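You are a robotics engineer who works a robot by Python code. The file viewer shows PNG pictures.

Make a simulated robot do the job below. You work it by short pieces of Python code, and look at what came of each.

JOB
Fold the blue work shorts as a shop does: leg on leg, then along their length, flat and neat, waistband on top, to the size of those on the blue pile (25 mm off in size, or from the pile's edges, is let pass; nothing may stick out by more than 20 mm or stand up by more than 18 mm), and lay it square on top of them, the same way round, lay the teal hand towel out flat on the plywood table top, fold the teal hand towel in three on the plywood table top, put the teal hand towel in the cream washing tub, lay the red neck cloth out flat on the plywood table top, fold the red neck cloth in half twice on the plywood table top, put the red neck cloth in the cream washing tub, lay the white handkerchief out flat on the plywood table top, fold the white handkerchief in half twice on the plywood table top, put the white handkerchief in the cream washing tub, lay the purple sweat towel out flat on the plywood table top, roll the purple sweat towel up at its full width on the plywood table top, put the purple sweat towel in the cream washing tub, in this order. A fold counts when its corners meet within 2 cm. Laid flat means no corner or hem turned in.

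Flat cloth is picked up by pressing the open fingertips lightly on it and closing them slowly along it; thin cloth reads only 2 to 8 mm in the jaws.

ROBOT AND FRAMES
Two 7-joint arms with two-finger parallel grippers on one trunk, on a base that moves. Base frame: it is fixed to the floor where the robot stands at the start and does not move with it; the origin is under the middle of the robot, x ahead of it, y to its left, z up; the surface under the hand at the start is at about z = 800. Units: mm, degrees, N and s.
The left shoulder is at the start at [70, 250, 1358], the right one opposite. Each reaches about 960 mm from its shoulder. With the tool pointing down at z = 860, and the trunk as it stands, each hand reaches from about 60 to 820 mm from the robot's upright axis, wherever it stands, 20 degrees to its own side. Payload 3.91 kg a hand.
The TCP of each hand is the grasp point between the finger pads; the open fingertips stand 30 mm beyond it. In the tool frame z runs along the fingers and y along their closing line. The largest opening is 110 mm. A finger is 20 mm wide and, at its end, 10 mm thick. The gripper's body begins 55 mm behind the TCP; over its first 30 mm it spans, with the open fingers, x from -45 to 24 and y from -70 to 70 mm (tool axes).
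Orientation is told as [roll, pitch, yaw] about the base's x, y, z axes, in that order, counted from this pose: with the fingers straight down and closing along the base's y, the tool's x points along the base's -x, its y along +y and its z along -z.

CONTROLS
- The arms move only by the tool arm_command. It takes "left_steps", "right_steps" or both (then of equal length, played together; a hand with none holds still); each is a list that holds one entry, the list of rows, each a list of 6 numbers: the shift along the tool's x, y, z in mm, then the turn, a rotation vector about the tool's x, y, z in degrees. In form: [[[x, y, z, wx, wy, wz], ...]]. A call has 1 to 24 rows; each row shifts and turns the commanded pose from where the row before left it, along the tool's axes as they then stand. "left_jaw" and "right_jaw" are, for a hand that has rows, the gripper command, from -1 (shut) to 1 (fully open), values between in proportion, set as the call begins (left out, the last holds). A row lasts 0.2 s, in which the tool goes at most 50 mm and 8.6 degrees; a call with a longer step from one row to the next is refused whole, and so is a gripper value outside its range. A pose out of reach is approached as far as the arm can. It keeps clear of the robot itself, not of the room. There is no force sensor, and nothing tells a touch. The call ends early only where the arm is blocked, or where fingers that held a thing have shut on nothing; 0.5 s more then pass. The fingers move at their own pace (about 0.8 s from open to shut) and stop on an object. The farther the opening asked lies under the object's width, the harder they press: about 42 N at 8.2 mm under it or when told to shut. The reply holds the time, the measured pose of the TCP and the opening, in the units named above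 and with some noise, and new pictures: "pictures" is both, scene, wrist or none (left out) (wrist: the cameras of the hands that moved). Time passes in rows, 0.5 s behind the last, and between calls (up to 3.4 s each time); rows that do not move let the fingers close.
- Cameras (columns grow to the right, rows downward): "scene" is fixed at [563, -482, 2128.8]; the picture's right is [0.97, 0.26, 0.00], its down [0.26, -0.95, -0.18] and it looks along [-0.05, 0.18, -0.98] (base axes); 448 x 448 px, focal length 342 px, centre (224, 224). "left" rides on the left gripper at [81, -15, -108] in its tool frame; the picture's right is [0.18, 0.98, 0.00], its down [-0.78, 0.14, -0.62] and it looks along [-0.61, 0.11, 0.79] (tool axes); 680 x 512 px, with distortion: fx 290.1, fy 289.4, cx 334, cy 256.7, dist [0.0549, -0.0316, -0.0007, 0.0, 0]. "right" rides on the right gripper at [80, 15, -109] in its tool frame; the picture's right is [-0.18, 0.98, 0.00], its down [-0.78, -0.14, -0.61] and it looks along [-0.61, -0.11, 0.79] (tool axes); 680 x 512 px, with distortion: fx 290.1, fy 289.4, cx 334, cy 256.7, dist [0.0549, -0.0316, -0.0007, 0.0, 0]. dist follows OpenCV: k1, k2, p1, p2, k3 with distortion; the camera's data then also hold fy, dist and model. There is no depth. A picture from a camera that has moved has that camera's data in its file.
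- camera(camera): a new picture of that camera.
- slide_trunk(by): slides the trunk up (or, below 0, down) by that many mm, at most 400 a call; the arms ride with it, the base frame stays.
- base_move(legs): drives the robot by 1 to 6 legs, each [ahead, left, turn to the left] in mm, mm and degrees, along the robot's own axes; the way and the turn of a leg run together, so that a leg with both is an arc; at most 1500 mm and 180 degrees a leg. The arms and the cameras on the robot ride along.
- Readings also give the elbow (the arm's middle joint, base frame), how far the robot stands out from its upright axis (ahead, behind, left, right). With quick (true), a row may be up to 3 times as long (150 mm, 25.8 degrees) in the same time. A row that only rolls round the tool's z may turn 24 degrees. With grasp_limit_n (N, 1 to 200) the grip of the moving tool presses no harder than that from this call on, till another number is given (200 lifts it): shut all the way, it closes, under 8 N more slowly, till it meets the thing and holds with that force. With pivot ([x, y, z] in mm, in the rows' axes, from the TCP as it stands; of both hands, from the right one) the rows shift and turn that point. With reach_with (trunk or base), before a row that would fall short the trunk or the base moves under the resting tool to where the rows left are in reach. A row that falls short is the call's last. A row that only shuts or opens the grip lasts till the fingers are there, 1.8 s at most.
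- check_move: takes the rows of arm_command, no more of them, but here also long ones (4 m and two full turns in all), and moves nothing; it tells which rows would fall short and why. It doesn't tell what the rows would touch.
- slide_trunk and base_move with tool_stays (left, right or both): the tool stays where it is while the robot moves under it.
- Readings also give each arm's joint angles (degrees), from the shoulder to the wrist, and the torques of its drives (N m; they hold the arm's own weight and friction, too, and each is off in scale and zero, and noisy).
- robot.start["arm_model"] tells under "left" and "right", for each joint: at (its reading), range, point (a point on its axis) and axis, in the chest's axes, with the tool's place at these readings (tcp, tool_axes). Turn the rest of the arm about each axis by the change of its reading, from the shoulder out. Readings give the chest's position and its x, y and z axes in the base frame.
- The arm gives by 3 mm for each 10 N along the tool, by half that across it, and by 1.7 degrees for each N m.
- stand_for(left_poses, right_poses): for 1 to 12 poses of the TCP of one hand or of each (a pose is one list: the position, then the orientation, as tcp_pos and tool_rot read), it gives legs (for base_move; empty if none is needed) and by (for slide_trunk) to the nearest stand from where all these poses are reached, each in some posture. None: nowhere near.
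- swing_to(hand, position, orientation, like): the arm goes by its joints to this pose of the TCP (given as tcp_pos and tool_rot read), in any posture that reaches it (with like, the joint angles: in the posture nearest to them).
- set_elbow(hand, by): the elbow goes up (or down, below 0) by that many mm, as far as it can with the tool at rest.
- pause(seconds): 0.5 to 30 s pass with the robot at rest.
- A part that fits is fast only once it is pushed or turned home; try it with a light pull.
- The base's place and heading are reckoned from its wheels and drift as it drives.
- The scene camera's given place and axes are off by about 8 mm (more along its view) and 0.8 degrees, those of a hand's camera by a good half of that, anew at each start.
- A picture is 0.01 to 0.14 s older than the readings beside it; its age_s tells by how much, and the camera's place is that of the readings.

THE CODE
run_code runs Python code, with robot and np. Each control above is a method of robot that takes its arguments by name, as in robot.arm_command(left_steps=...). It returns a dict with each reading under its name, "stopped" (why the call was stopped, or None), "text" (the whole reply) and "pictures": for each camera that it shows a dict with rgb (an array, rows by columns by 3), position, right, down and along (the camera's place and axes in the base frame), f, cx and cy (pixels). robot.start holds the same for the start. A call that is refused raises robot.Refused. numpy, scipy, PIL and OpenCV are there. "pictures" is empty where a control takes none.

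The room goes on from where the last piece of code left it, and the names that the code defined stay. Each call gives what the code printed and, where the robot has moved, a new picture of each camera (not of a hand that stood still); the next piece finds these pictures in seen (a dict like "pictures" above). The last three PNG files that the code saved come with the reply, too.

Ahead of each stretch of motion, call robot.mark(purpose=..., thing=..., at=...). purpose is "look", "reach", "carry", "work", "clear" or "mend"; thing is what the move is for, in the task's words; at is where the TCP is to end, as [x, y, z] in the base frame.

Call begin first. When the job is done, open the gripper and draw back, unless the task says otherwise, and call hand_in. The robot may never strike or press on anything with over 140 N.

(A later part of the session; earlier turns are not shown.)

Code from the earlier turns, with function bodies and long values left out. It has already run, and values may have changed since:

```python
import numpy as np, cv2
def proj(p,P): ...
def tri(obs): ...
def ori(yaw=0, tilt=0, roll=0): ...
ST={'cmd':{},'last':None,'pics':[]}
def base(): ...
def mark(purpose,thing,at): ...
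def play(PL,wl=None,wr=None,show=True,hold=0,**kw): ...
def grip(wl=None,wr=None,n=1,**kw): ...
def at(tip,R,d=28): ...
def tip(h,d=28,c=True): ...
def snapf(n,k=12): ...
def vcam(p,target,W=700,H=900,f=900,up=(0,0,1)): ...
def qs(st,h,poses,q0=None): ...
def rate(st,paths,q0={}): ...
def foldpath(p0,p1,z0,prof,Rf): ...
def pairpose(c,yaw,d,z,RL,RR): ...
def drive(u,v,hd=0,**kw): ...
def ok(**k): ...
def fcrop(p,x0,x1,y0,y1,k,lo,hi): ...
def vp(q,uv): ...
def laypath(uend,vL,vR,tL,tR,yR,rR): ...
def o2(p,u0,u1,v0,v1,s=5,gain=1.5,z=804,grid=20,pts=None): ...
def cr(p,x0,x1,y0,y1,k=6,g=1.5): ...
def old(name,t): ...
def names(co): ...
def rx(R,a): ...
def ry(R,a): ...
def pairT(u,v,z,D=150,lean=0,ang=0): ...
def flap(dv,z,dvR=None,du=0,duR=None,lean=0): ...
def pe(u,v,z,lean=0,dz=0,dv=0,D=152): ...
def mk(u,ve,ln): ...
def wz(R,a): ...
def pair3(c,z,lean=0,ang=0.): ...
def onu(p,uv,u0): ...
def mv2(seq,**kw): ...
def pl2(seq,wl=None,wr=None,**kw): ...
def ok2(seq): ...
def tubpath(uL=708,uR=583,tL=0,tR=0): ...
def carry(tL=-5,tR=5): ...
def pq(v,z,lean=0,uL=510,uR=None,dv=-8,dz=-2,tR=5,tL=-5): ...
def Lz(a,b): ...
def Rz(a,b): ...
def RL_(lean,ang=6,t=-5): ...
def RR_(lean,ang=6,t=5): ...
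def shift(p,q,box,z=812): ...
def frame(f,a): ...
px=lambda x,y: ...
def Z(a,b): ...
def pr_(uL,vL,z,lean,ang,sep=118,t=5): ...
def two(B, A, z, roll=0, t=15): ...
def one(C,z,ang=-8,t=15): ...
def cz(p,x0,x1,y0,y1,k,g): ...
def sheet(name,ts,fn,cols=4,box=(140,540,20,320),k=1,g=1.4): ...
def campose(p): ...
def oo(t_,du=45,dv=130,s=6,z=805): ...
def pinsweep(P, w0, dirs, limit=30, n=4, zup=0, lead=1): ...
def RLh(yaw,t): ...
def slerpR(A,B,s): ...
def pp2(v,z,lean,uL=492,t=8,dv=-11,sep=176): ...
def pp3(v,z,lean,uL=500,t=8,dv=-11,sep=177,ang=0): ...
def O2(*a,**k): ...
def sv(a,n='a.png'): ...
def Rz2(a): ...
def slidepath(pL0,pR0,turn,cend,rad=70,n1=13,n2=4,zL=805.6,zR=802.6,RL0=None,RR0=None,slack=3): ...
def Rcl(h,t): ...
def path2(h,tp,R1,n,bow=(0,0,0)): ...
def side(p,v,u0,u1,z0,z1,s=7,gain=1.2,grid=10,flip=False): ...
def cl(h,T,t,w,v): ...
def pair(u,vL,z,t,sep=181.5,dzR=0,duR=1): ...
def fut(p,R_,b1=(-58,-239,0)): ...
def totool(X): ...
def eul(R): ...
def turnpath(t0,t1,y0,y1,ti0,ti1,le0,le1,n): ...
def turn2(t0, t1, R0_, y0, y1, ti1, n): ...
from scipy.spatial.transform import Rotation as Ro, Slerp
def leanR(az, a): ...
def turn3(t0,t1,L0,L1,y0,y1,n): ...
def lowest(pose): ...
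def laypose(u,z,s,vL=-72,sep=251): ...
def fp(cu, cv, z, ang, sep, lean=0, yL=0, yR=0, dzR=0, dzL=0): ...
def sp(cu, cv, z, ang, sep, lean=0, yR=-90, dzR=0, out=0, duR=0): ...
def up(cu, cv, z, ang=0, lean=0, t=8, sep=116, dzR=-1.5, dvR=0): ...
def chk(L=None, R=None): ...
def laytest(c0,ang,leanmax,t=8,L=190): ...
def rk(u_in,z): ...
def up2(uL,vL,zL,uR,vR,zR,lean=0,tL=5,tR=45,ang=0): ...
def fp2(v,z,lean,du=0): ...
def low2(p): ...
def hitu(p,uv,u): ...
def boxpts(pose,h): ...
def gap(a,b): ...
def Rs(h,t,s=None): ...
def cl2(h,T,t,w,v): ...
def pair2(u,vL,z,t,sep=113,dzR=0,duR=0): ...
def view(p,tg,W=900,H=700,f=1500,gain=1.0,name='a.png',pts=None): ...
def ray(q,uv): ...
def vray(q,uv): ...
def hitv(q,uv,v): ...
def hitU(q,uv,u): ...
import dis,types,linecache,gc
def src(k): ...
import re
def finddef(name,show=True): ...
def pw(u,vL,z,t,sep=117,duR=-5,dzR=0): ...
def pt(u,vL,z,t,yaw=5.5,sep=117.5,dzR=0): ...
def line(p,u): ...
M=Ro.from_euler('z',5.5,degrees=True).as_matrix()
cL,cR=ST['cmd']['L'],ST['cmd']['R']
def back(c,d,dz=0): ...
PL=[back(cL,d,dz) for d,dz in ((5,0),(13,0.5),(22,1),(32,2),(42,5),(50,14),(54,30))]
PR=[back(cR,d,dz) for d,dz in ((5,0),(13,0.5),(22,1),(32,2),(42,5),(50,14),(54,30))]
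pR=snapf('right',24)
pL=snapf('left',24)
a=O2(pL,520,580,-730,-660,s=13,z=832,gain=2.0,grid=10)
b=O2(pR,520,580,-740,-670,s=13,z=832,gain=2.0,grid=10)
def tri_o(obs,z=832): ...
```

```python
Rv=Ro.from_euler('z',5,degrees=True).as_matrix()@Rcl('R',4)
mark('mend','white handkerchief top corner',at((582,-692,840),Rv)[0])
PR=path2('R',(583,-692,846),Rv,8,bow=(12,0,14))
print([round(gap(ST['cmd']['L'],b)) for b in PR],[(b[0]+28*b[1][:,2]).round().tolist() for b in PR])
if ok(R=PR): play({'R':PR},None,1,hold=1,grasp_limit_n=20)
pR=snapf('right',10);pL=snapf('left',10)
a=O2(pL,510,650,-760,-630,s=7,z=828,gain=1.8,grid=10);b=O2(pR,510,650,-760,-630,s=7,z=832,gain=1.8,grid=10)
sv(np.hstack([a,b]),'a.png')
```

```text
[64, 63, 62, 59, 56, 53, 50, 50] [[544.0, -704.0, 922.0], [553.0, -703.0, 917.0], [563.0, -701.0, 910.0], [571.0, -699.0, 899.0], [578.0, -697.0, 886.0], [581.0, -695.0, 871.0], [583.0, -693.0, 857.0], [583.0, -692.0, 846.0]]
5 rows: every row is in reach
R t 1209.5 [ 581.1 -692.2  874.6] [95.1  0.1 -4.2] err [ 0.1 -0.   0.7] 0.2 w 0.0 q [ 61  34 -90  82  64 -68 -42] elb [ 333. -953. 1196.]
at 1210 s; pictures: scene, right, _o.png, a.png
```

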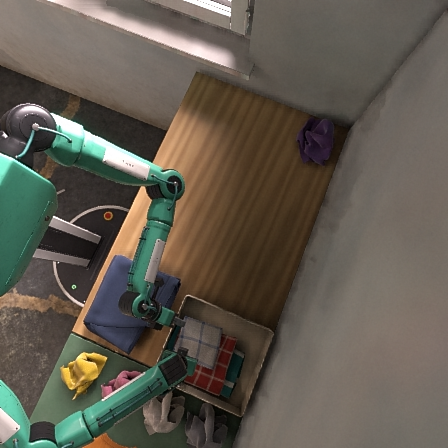

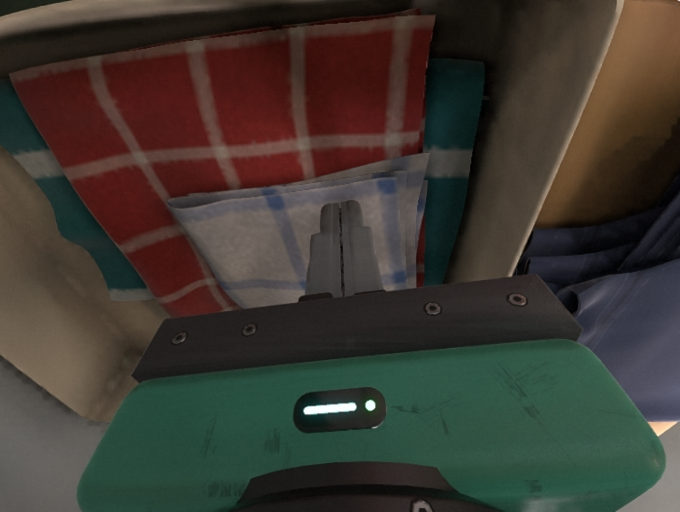

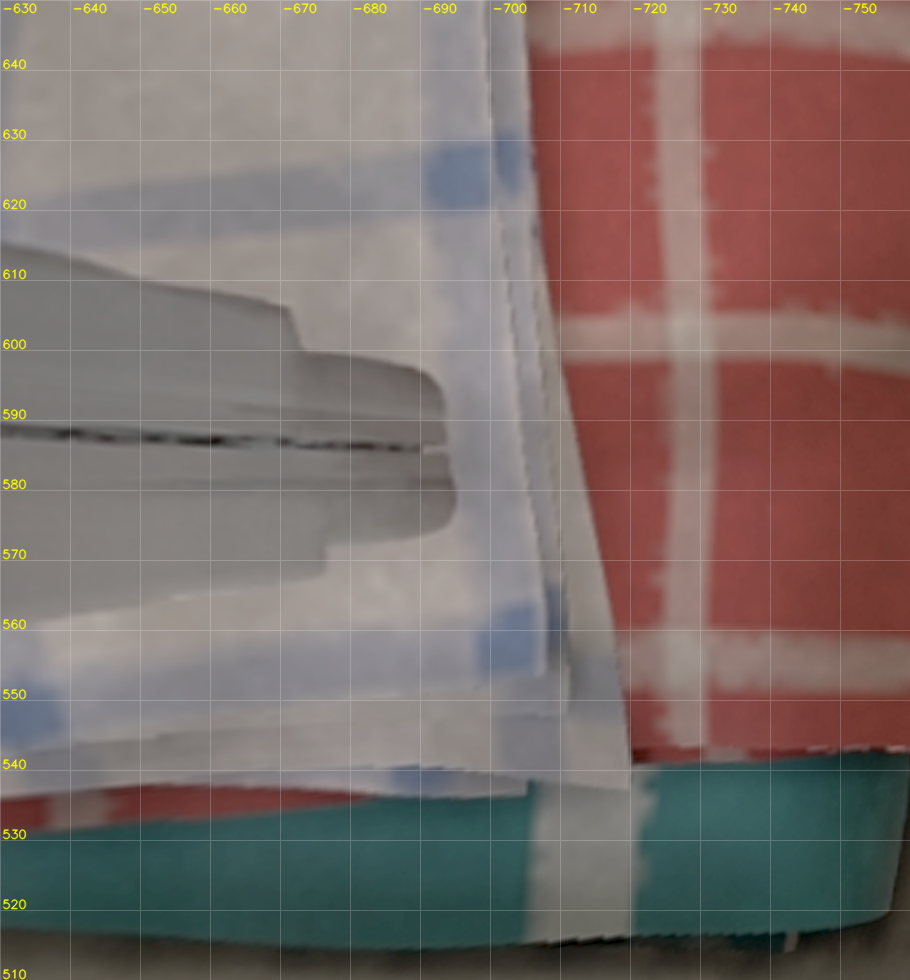

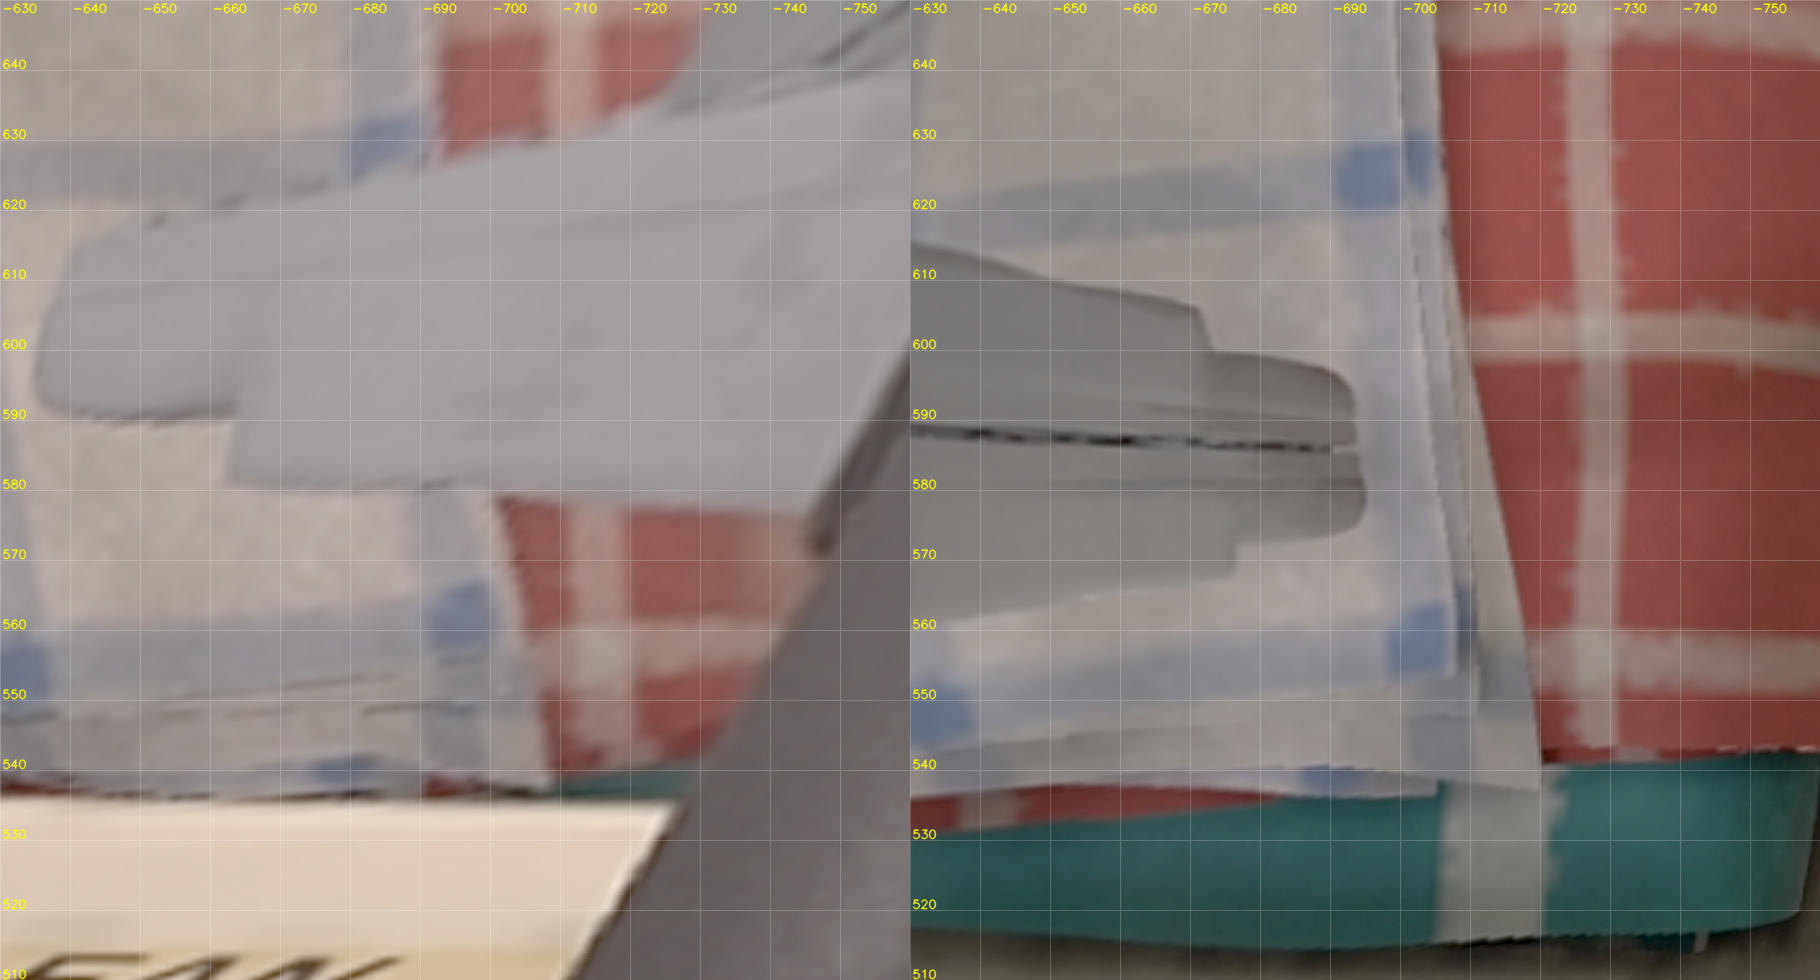

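```python
pRa=old('right',1206.7); pRb=pR
for n,l,r in (('A',(554.3,-707.3),(553.4,-708)),('C',(547,-710.8),(547.8,-711.3)),('D',(535,-720.3),(537,-720.2)),('B',(533,-705.3),(536.3,-705.3)),('redX',(554.5,-727.5),(555.5,-727.5)),('blue',(625.5,-696),(624.5,-695.5))):
    print(n,tri_o([(pRa,l),(pRb,r)]))
```

```text
A (array([ 553.5, -708.4,  833.5]), [0.2, 0.2])
C (array([ 547.6, -710.5,  830.8]), [0.3, 0.3])
D (array([ 536.3, -718.9,  828.9]), [0.2, 0.2])
B (array([ 535.1, -702.6,  826.8]), [0.3, 0.3])
redX (array([ 555.3, -726.9,  830.4]), [0.1, 0.1])
blue (array([ 623.8, -696.8,  833.9]), [0.3, 0.3])
at 1210 s; pictures: none, as the robot has not moved
```

```python
PR=[at(p,Rv) for p in ((582,-693,839),(581,-693,833),(580.5,-693,830.8),(579,-693.3,830.8),(576,-694,830.8),(573,-694.7,830.8),(571,-695,830.8))]
if ok(R=PR): play({'R':PR})
pR=snapf('right',10)
b=O2(pR,510,650,-760,-630,s=7,z=831,gain=1.8,grid=10)
```

```text
1 rows: every row is in reach
R t 1211.3 [ 569.1 -694.6  858.6] [95.1  0.1 -4.2] err [ 0.1  0.6 -0.1] 0.2 w 0.0 q [ 59  34 -90  82  62 -66 -41] elb [ 327. -957. 1188.]
at 1211 s; pictures: scene, right, _o.png
```

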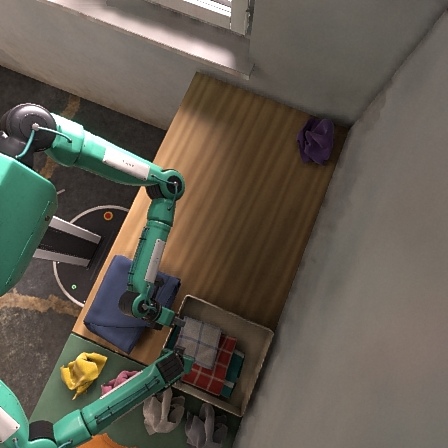

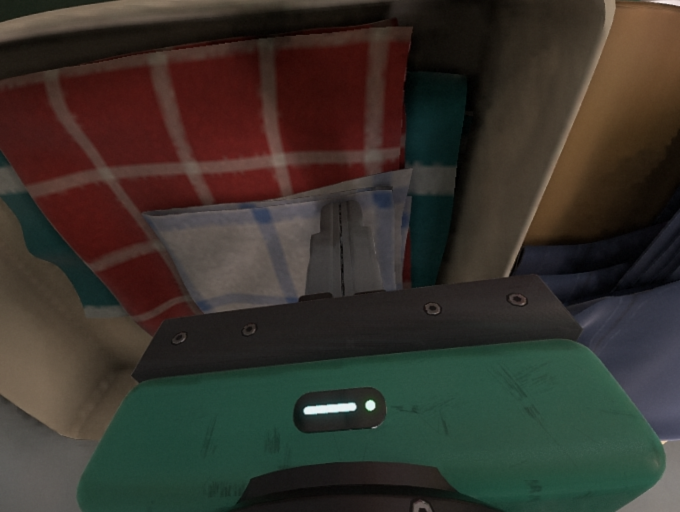

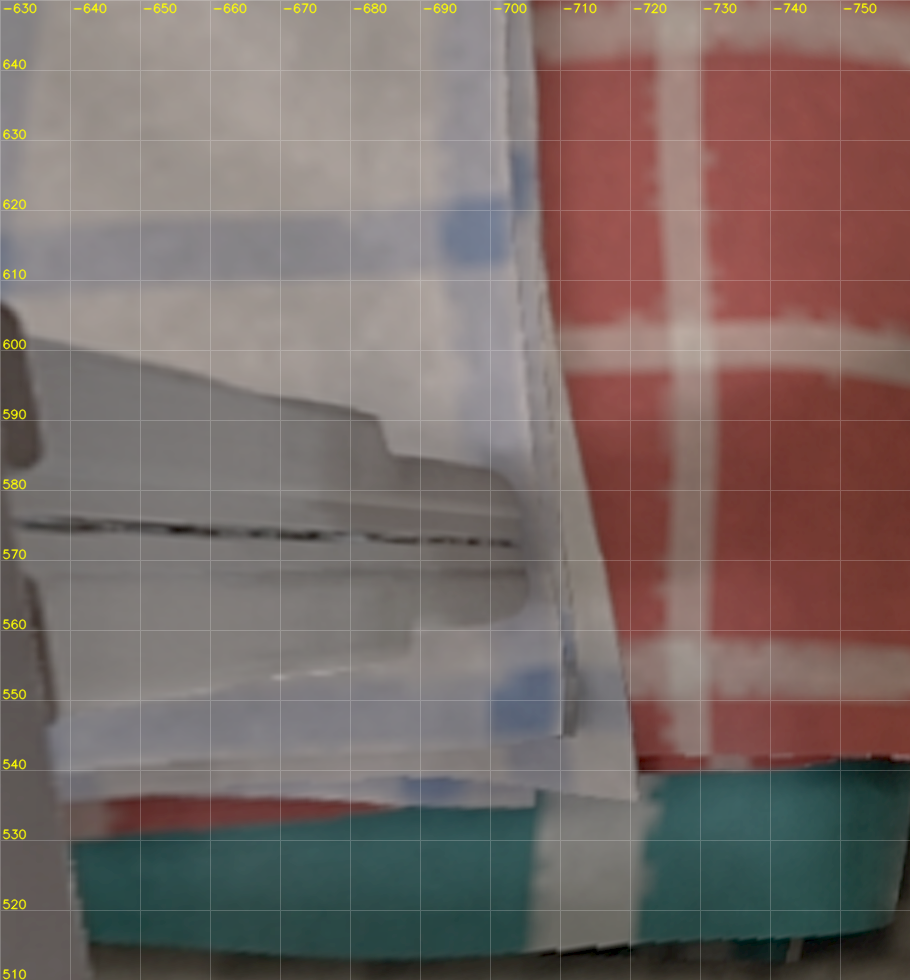

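```python
mark('clear','white handkerchief',(560,-690,990))
PR=[at(p,Rv) for p in ((571,-695,836),(571,-695,850),(570,-695,875),(568,-695,905),(566,-695,930))]
if ok(R=PR): play({'R':PR},None,30)
pR=snapf('right',12);pL=snapf('left',12);pS=snapf('scene',10)
b=O2(pR,490,730,-770,-520,s=4,z=831,gain=1.8,grid=20)
a=O2(pL,490,730,-770,-520,s=4,z=828,gain=1.8,grid=20)
sv(np.hstack([a,b]),'a.png')
sv(O2(pS,480,880,-800,-440,s=2.5,z=828,gain=1.4,grid=20),'b.png')
```

```text
3 rows: every row is in reach
R t 1212.7 [ 563.3 -694.8  957.8] [95.   0.2 -4.2] err [-0.7  0.4 -0.1] 0.3 w 30.1 q [ 66  39 -88  94  67 -75 -38] elb [ 328. -985. 1232.]
at 1213 s; pictures: scene, right, a.png, _o.png, b.png
```

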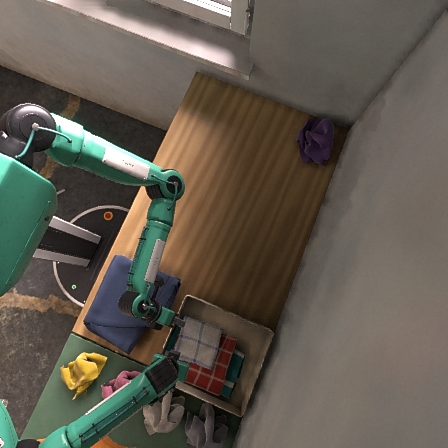

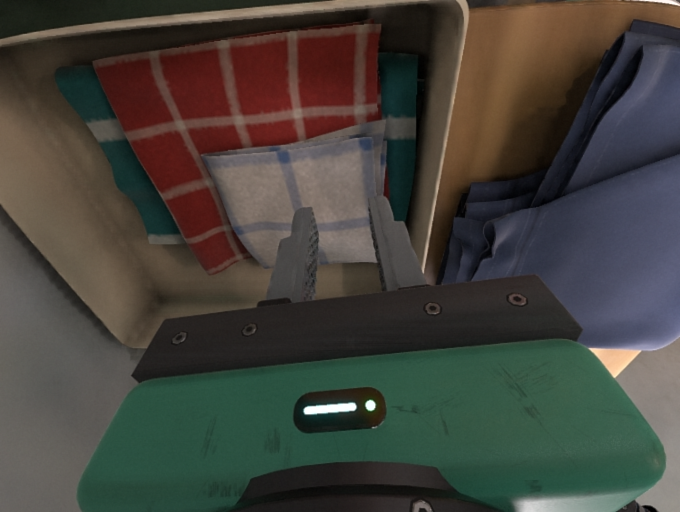

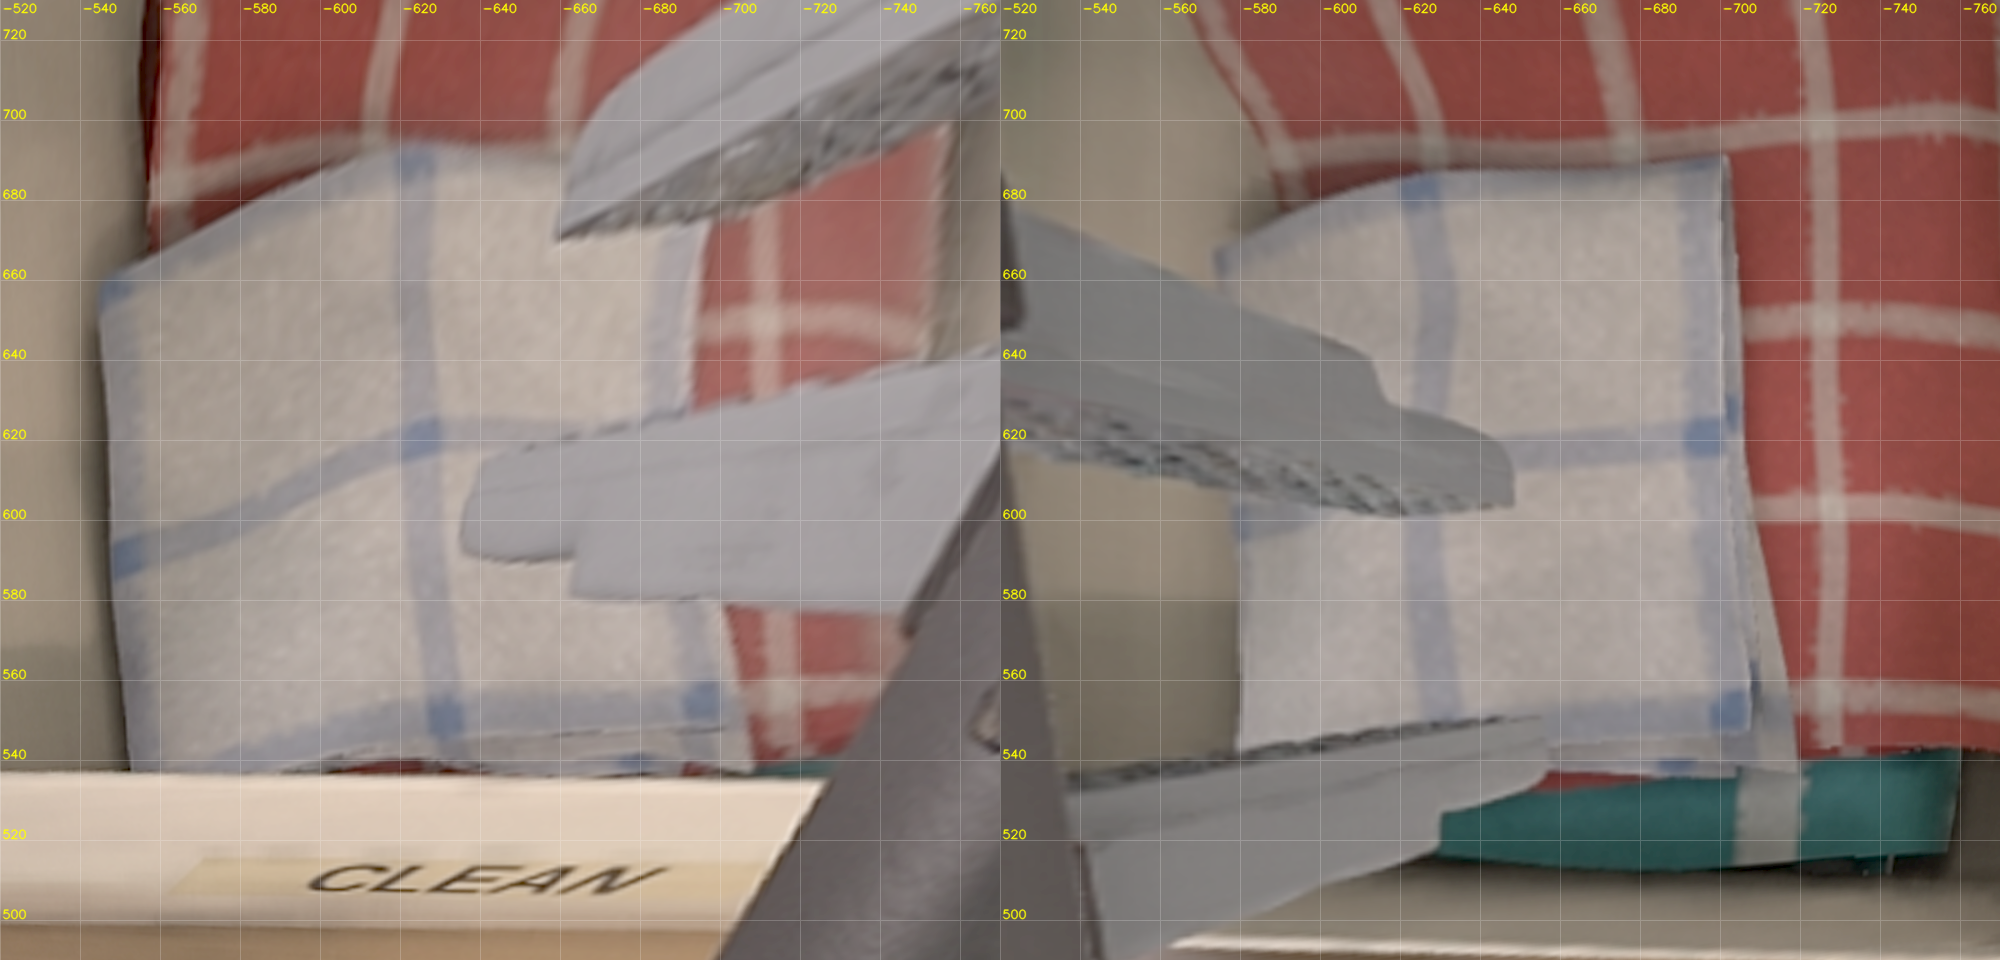

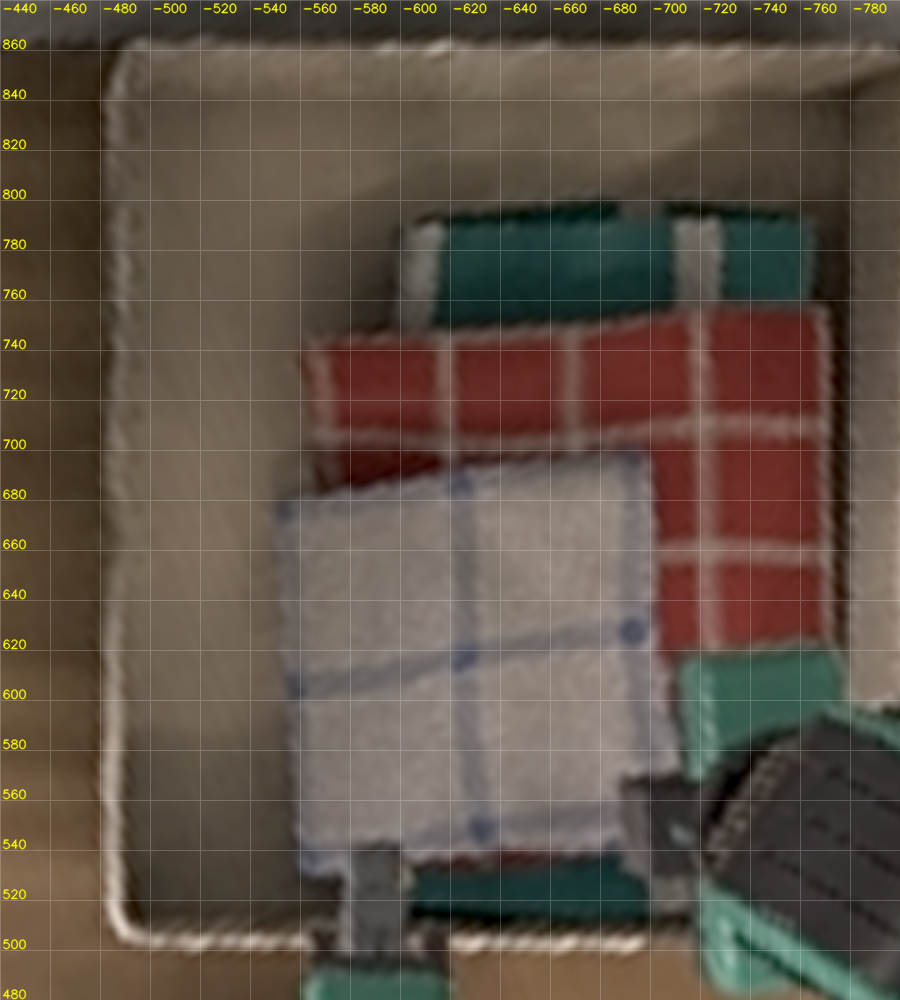

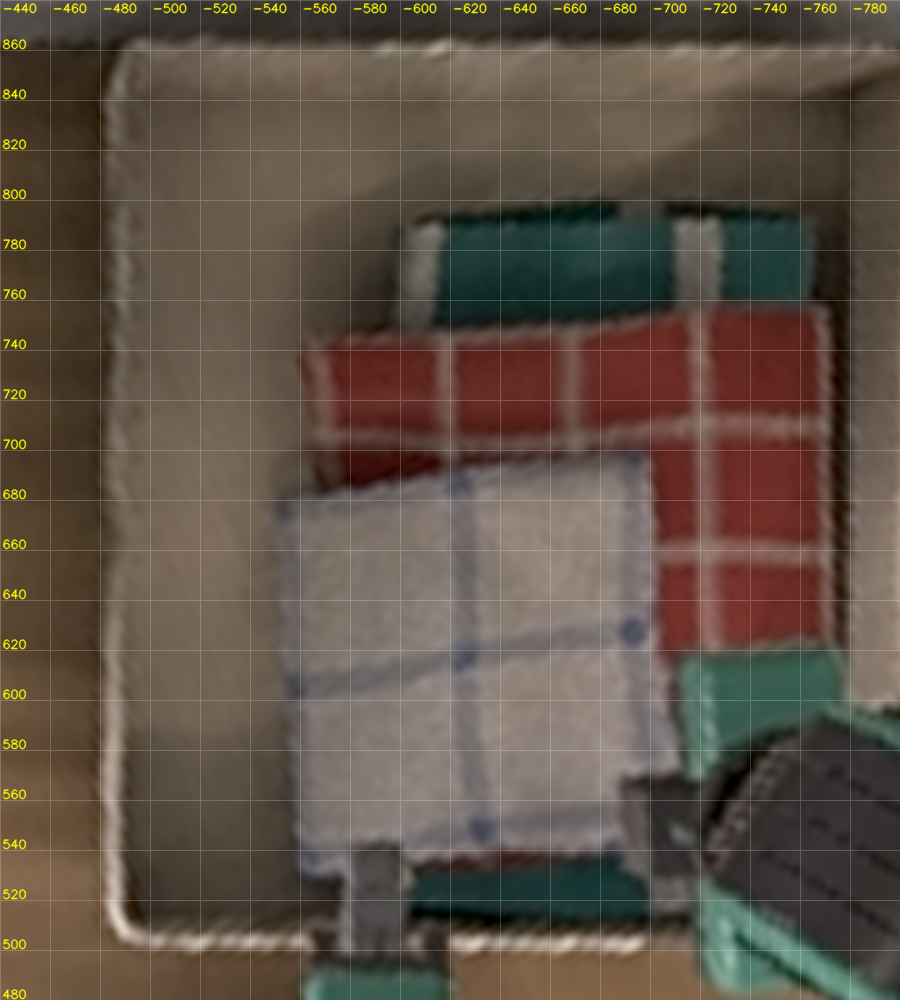

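```python
pS=snapf('scene',30)
a=O2(pS,620,880,140,420,s=4,z=820,gain=2.0,grid=20)
# best earlier hand views of the heap
T=np.array([740,290,825.]);c=[]
for p in ST['pics']:
    if p.get('name') in('left','right') and p.get('t') is not None:
        uv=proj(p,T);d=np.linalg.norm(T-p['position'])
        if 20<uv[0]<660 and 20<uv[1]<260: c.append((round(d),p['name'],p['t'],uv.round().tolist(),p['position'].round().tolist()))
c.sort();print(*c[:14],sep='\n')
print(finddef('rate')[-1][1]); print(finddef('ikT')[-1][1])
```

```text
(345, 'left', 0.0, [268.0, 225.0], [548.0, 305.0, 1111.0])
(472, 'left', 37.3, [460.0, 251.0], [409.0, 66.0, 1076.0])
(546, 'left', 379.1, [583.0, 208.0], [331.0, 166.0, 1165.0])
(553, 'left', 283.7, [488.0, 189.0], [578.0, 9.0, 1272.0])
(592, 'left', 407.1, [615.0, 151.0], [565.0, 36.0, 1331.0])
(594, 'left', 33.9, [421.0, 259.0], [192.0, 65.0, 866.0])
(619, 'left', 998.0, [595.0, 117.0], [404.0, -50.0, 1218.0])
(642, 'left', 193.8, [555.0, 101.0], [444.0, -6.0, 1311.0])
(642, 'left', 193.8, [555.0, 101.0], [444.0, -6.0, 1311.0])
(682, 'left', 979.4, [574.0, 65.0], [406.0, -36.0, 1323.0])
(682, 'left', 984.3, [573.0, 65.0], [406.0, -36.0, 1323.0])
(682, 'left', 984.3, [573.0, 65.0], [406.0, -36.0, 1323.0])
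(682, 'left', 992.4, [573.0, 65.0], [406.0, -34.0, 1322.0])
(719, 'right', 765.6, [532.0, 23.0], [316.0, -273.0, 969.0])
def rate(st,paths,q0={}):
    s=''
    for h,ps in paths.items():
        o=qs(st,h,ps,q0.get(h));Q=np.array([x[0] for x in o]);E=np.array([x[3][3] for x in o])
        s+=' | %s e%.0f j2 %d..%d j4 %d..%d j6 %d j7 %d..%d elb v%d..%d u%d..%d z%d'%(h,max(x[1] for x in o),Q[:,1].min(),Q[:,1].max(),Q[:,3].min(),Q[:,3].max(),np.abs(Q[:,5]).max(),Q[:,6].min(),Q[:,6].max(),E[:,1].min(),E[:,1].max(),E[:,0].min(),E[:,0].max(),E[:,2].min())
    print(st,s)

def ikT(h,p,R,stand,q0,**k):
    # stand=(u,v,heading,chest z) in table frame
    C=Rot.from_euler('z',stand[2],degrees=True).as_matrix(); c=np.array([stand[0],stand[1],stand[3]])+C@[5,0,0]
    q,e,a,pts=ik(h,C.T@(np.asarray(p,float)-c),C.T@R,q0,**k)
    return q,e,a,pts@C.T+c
at 1213 s; pictures: _o.png
```

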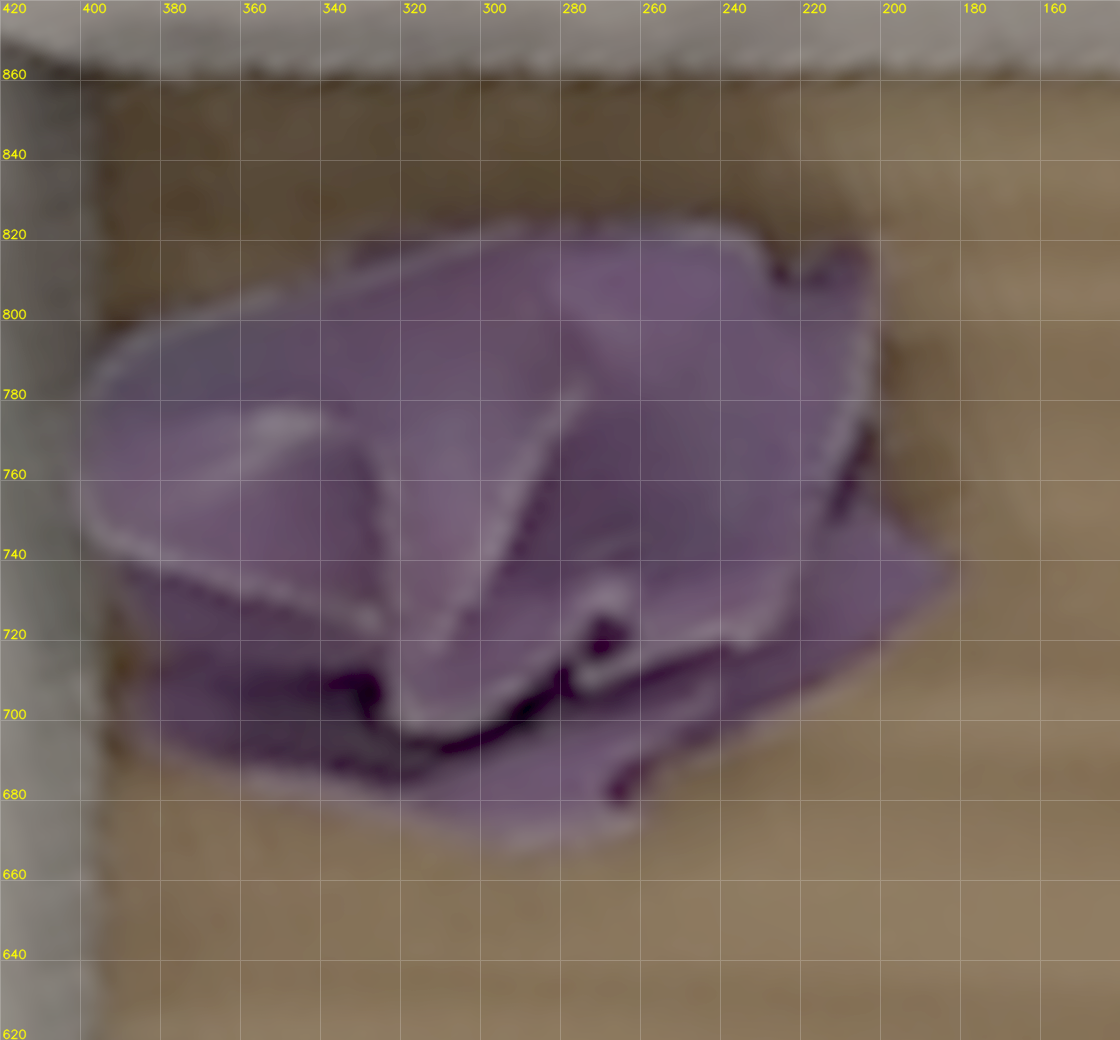

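```python
T=np.array([745,280,825.])
ims=[]
for nm,t,f in (('left',0.0,1200),('left',37.3,1600),('left',283.7,1900),('left',33.9,2000),('right',1178.5,2800),('left',998.0,2100)):
    p=old(nm,t); q=vcam(p,T,800,560,f,np.array([0,0,1.]))
    ims.append((255*(q['rgb']/255.)**(1/1.7)).astype(np.uint8))
sv(np.vstack([np.hstack(ims[:2]),np.hstack(ims[2:4]),np.hstack(ims[4:])]),'a.png')
```

```text
at 1213 s; pictures: a.png
```

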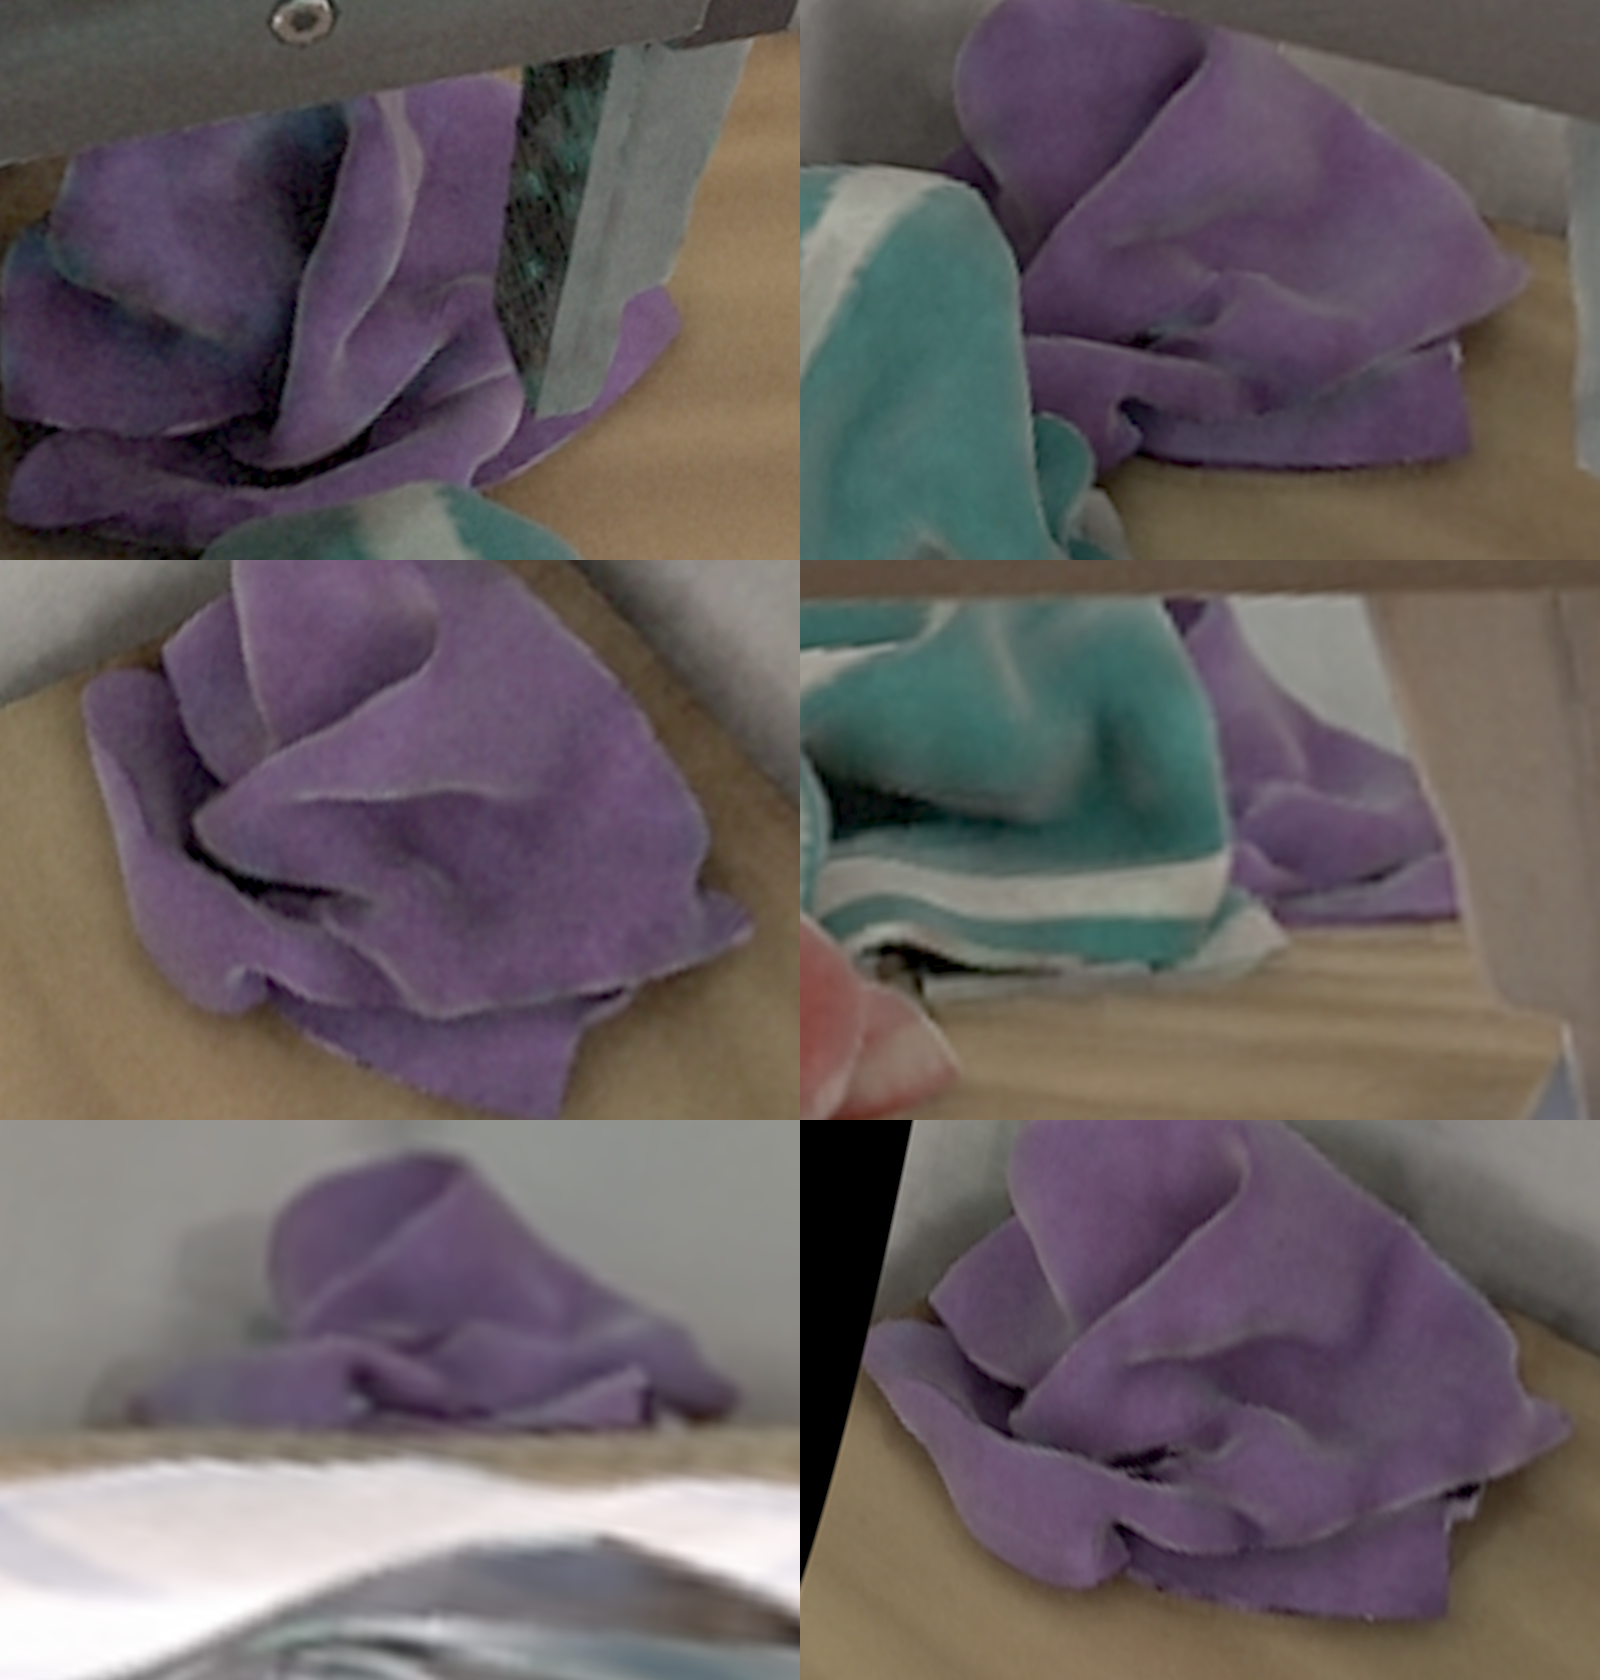

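```python
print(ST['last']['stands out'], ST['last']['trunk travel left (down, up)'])
print(finddef('qs')[-1][1])
qL0=[47,54,-77,114,58,-80,-29]
for yaw,tl_ in ((-90,0),(-70,10),(0,15),(20,20)):
  print('yaw',yaw,tl_)
  for st in ((-58,-240,0,1359),(-58,-240,0,1280),(-70,-255,28,1359),(-40,-200,0,1320),(-40,-150,0,1359),(-40,-150,0,1300),(-50,-200,15,1359)):
    Rg=ori(yaw,0,0) if yaw<-45 else ori(yaw,tl_,0)
    if yaw<-45: Rg=ry(Rg,-tl_)
    rate(st,{'L':[at((725,205,900),Rg),at((725,205,803),Rg)]},{'L':qL0})
```

```text
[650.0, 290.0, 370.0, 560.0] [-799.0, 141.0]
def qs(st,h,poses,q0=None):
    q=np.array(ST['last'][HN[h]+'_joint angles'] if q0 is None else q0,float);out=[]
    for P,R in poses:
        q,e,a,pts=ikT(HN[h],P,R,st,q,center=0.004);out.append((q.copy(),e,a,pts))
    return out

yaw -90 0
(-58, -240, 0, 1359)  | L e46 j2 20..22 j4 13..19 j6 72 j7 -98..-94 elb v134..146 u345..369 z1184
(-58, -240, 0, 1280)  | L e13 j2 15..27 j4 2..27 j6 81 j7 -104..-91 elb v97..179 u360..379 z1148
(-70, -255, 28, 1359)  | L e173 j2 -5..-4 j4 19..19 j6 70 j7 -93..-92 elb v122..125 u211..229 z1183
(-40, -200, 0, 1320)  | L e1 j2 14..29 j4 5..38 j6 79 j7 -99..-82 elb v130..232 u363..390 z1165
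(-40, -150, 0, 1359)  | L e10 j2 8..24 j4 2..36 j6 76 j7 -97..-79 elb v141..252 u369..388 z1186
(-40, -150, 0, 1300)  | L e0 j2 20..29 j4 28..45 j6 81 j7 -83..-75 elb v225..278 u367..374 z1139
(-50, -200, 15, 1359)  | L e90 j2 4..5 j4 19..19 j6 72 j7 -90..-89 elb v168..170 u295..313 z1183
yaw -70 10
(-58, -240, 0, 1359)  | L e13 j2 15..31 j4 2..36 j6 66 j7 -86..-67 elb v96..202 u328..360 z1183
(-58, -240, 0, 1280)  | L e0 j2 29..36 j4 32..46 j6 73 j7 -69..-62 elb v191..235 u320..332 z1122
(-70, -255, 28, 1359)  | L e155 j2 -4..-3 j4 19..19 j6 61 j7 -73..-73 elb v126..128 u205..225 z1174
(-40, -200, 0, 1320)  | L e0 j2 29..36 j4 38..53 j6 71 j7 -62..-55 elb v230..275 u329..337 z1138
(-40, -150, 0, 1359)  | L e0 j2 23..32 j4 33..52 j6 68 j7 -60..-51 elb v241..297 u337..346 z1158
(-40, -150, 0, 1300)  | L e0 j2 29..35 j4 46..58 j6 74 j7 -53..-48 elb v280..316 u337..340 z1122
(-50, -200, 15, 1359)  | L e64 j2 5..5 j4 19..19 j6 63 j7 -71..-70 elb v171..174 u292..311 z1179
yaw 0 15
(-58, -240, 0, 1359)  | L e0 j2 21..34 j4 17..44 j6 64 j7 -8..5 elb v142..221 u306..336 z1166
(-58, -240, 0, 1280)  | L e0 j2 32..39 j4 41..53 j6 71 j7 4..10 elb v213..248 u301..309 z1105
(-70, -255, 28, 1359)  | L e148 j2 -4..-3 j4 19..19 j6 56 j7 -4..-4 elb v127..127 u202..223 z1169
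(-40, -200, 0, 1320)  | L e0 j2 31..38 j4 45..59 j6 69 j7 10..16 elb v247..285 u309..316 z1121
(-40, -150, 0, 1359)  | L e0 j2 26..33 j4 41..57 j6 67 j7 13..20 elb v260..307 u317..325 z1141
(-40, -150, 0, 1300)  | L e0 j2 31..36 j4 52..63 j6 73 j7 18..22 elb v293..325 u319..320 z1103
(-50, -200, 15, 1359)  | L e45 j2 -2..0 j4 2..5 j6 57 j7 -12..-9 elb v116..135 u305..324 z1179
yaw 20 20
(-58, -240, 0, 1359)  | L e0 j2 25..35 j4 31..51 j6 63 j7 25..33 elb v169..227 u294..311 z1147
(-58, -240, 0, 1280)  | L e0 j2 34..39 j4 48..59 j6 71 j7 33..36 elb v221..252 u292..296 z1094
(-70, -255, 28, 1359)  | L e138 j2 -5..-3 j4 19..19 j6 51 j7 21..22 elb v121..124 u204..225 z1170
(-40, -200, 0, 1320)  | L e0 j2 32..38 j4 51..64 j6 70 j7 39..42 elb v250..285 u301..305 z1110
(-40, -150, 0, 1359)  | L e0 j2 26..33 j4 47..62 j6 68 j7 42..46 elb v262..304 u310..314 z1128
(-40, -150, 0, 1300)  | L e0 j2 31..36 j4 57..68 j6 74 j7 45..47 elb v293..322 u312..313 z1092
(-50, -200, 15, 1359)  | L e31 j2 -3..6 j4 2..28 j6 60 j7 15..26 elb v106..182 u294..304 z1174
at 1213 s; pictures: none, as the robot has not moved
```

```python
for yaw in (90,70,110):
    Rg=ry(ori(yaw,0,0),-18)
    rate((-45,-205,0,1359),{'L':[at((600,50,950),ori(0,15,0)),at((715,170,900),Rg),at((735,205,803),Rg)]},{'L':qL0})
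Rg=ry(ori(-90,0,0),-18)
rate((-45,-205,0,1359),{'L':[at((715,170,900),Rg),at((735,205,803),Rg)]},{'L':qL0})
rate((-35,-185,0,1359),{'L':[at((715,170,900),Rg),at((735,205,803),Rg)]},{'L':qL0})
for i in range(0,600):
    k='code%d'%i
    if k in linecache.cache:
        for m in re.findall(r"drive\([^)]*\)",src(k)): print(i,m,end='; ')
```

```text
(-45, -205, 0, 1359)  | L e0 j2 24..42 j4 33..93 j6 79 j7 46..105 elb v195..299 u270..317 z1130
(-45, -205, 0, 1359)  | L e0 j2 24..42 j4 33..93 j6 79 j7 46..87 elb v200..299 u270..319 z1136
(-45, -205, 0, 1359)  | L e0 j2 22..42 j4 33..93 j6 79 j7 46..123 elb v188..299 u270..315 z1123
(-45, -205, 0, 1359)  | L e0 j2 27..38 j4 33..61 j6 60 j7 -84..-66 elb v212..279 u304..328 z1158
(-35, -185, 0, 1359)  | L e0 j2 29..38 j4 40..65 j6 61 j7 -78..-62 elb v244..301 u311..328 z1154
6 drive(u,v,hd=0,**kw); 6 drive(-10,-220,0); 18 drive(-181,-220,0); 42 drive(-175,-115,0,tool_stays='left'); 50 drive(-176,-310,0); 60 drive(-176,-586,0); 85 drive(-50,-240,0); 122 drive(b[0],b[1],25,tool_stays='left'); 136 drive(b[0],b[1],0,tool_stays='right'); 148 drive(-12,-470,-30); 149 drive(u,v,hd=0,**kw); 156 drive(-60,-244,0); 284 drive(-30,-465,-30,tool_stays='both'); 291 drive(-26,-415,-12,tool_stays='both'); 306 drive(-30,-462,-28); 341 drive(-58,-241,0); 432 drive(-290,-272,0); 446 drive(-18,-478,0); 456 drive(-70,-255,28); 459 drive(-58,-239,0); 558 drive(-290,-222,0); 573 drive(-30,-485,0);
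at 1213 s; pictures: none, as the robot has not moved
```

```python
mark('reach','purple sweat towel',(720,190,905))
drive(-45,-203,0)
Rg=ry(ori(80,0,0),-18)
print(tip('L').round(),tip('R').round())
n=24
PL=path2('L',(722,185,872),Rg,n,bow=(0,0,45))
PR=path2('R',(470,-330,1000),ori(20,30,0),n)
print([round(gap(a,b)) for a,b in zip(PL,PR)][::3])
print(np.degrees(Ro.from_matrix(ST['cmd']['L'][1].T@Rg).magnitude()), np.degrees(Ro.from_matrix(ST['cmd']['L'][1].T@Rg).as_rotvec()).round())
rate((*base()[:3],1359),{'L':PL[::3]+PL[-1:],'R':PR[::3]+PR[-1:]})
print(ok(L=PL,R=PR))
```

```text
L t 1214.8 [ 502.1 -282.5  954.7] [-84.5   7.9  38. ] err [0. 0. 0.] 0.0 w 17.0 q [ 46  11 -81  98  10 -84  -5] elb [ 310.   99. 1090.]
R t 1214.8 [ 552.1 -406.2  957.2] [95.2  0.3 -4.2] err [0. 0. 0.] 0.0 w 30.1 q [ 66  39 -88  94  67 -75 -38] elb [ 318. -694. 1232.]
base [ -45.1 -208.5   -0.  1363.6]
[ 519. -285.  933.] [ 554. -406.  929.]
[51, 52, 81, 147, 211, 267, 326, 391]
166.71557862932838 [  -5.   30. -164.]
(np.float64(-45.07522613499061), np.float64(-208.46696138448286), np.float64(-8.881784197001252e-16), 1359)  | L e0 j2 11..28 j4 54..99 j6 89 j7 0..85 elb v99..220 u258..308 z1070 | R e0 j2 39..45 j4 94..124 j6 77 j7 -35..58 elb v-729..-698 u261..314 z1174
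23 rows: every row is in reach
True
at 1215 s; pictures: scene, right, left
```

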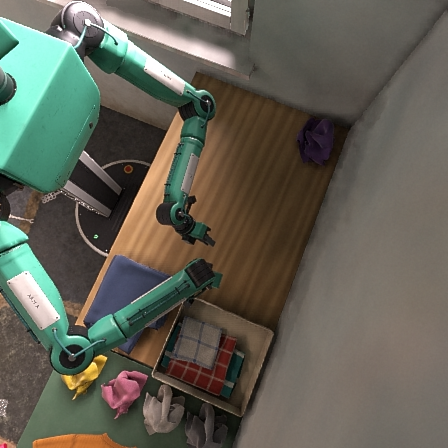

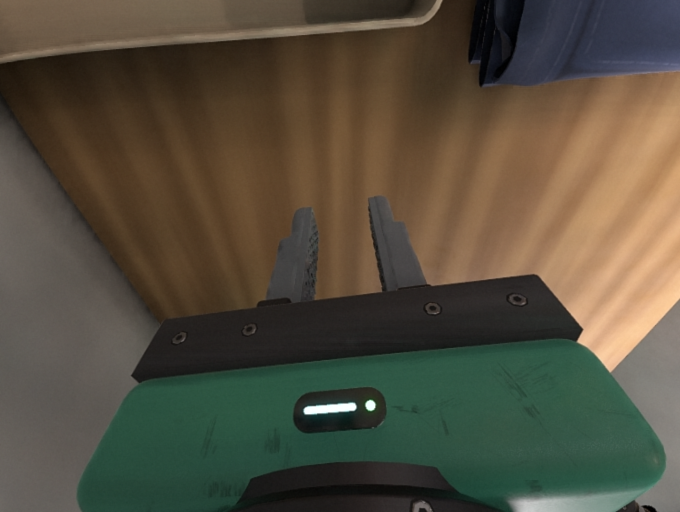

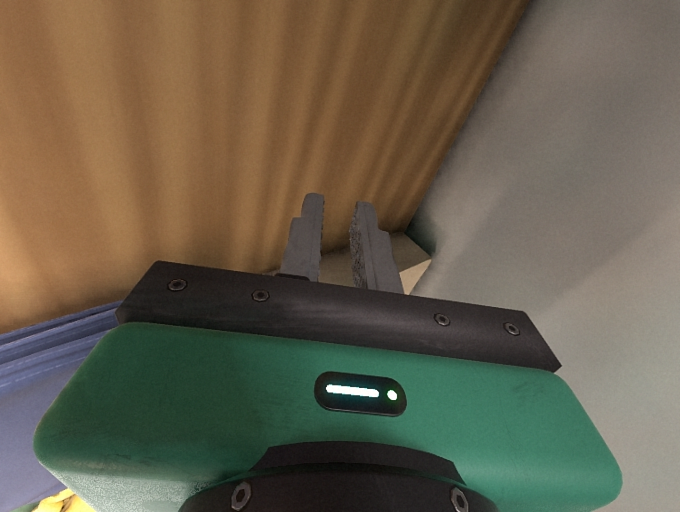

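```python
Rg=ry(ori(-85,0,0),-18)
n=15
PL=path2('L',(712,170,880),Rg,n,bow=(0,0,30))
PR=path2('R',(480,-350,990),ori(30,25,0),n)
print([round(gap(a,b)) for a,b in zip(PL,PR)][::2])
if ok(L=PL,R=PR): play({'L':PL,'R':PR},60,30,hold=1)
pL=snapf('left',10)
a=O2(pL,640,840,140,340,s=5,z=806,gain=1.7,grid=20)
```

```text
[58, 95, 144, 203, 271, 340, 400, 443]
12 rows: every row is in reach
L t 1219.2 [703.  171.7 904.6] [-84.6   1.9  18. ] err [-0.3  1.7 -2. ] 0.3 w 59.8 q [ 55  38 -68  60  60 -59 -63] elb [ 296.  273. 1184.]
R t 1219.2 [ 469.5 -352.8 1016.1] [30.  24.8 -0.3] err [-0.3  3.1  0.7] 0.3 w 30.1 q [ 52  47 -75 121  45 -73  43] elb [ 255. -735. 1193.]
at 1219 s; pictures: scene, right, left, _o.png
```

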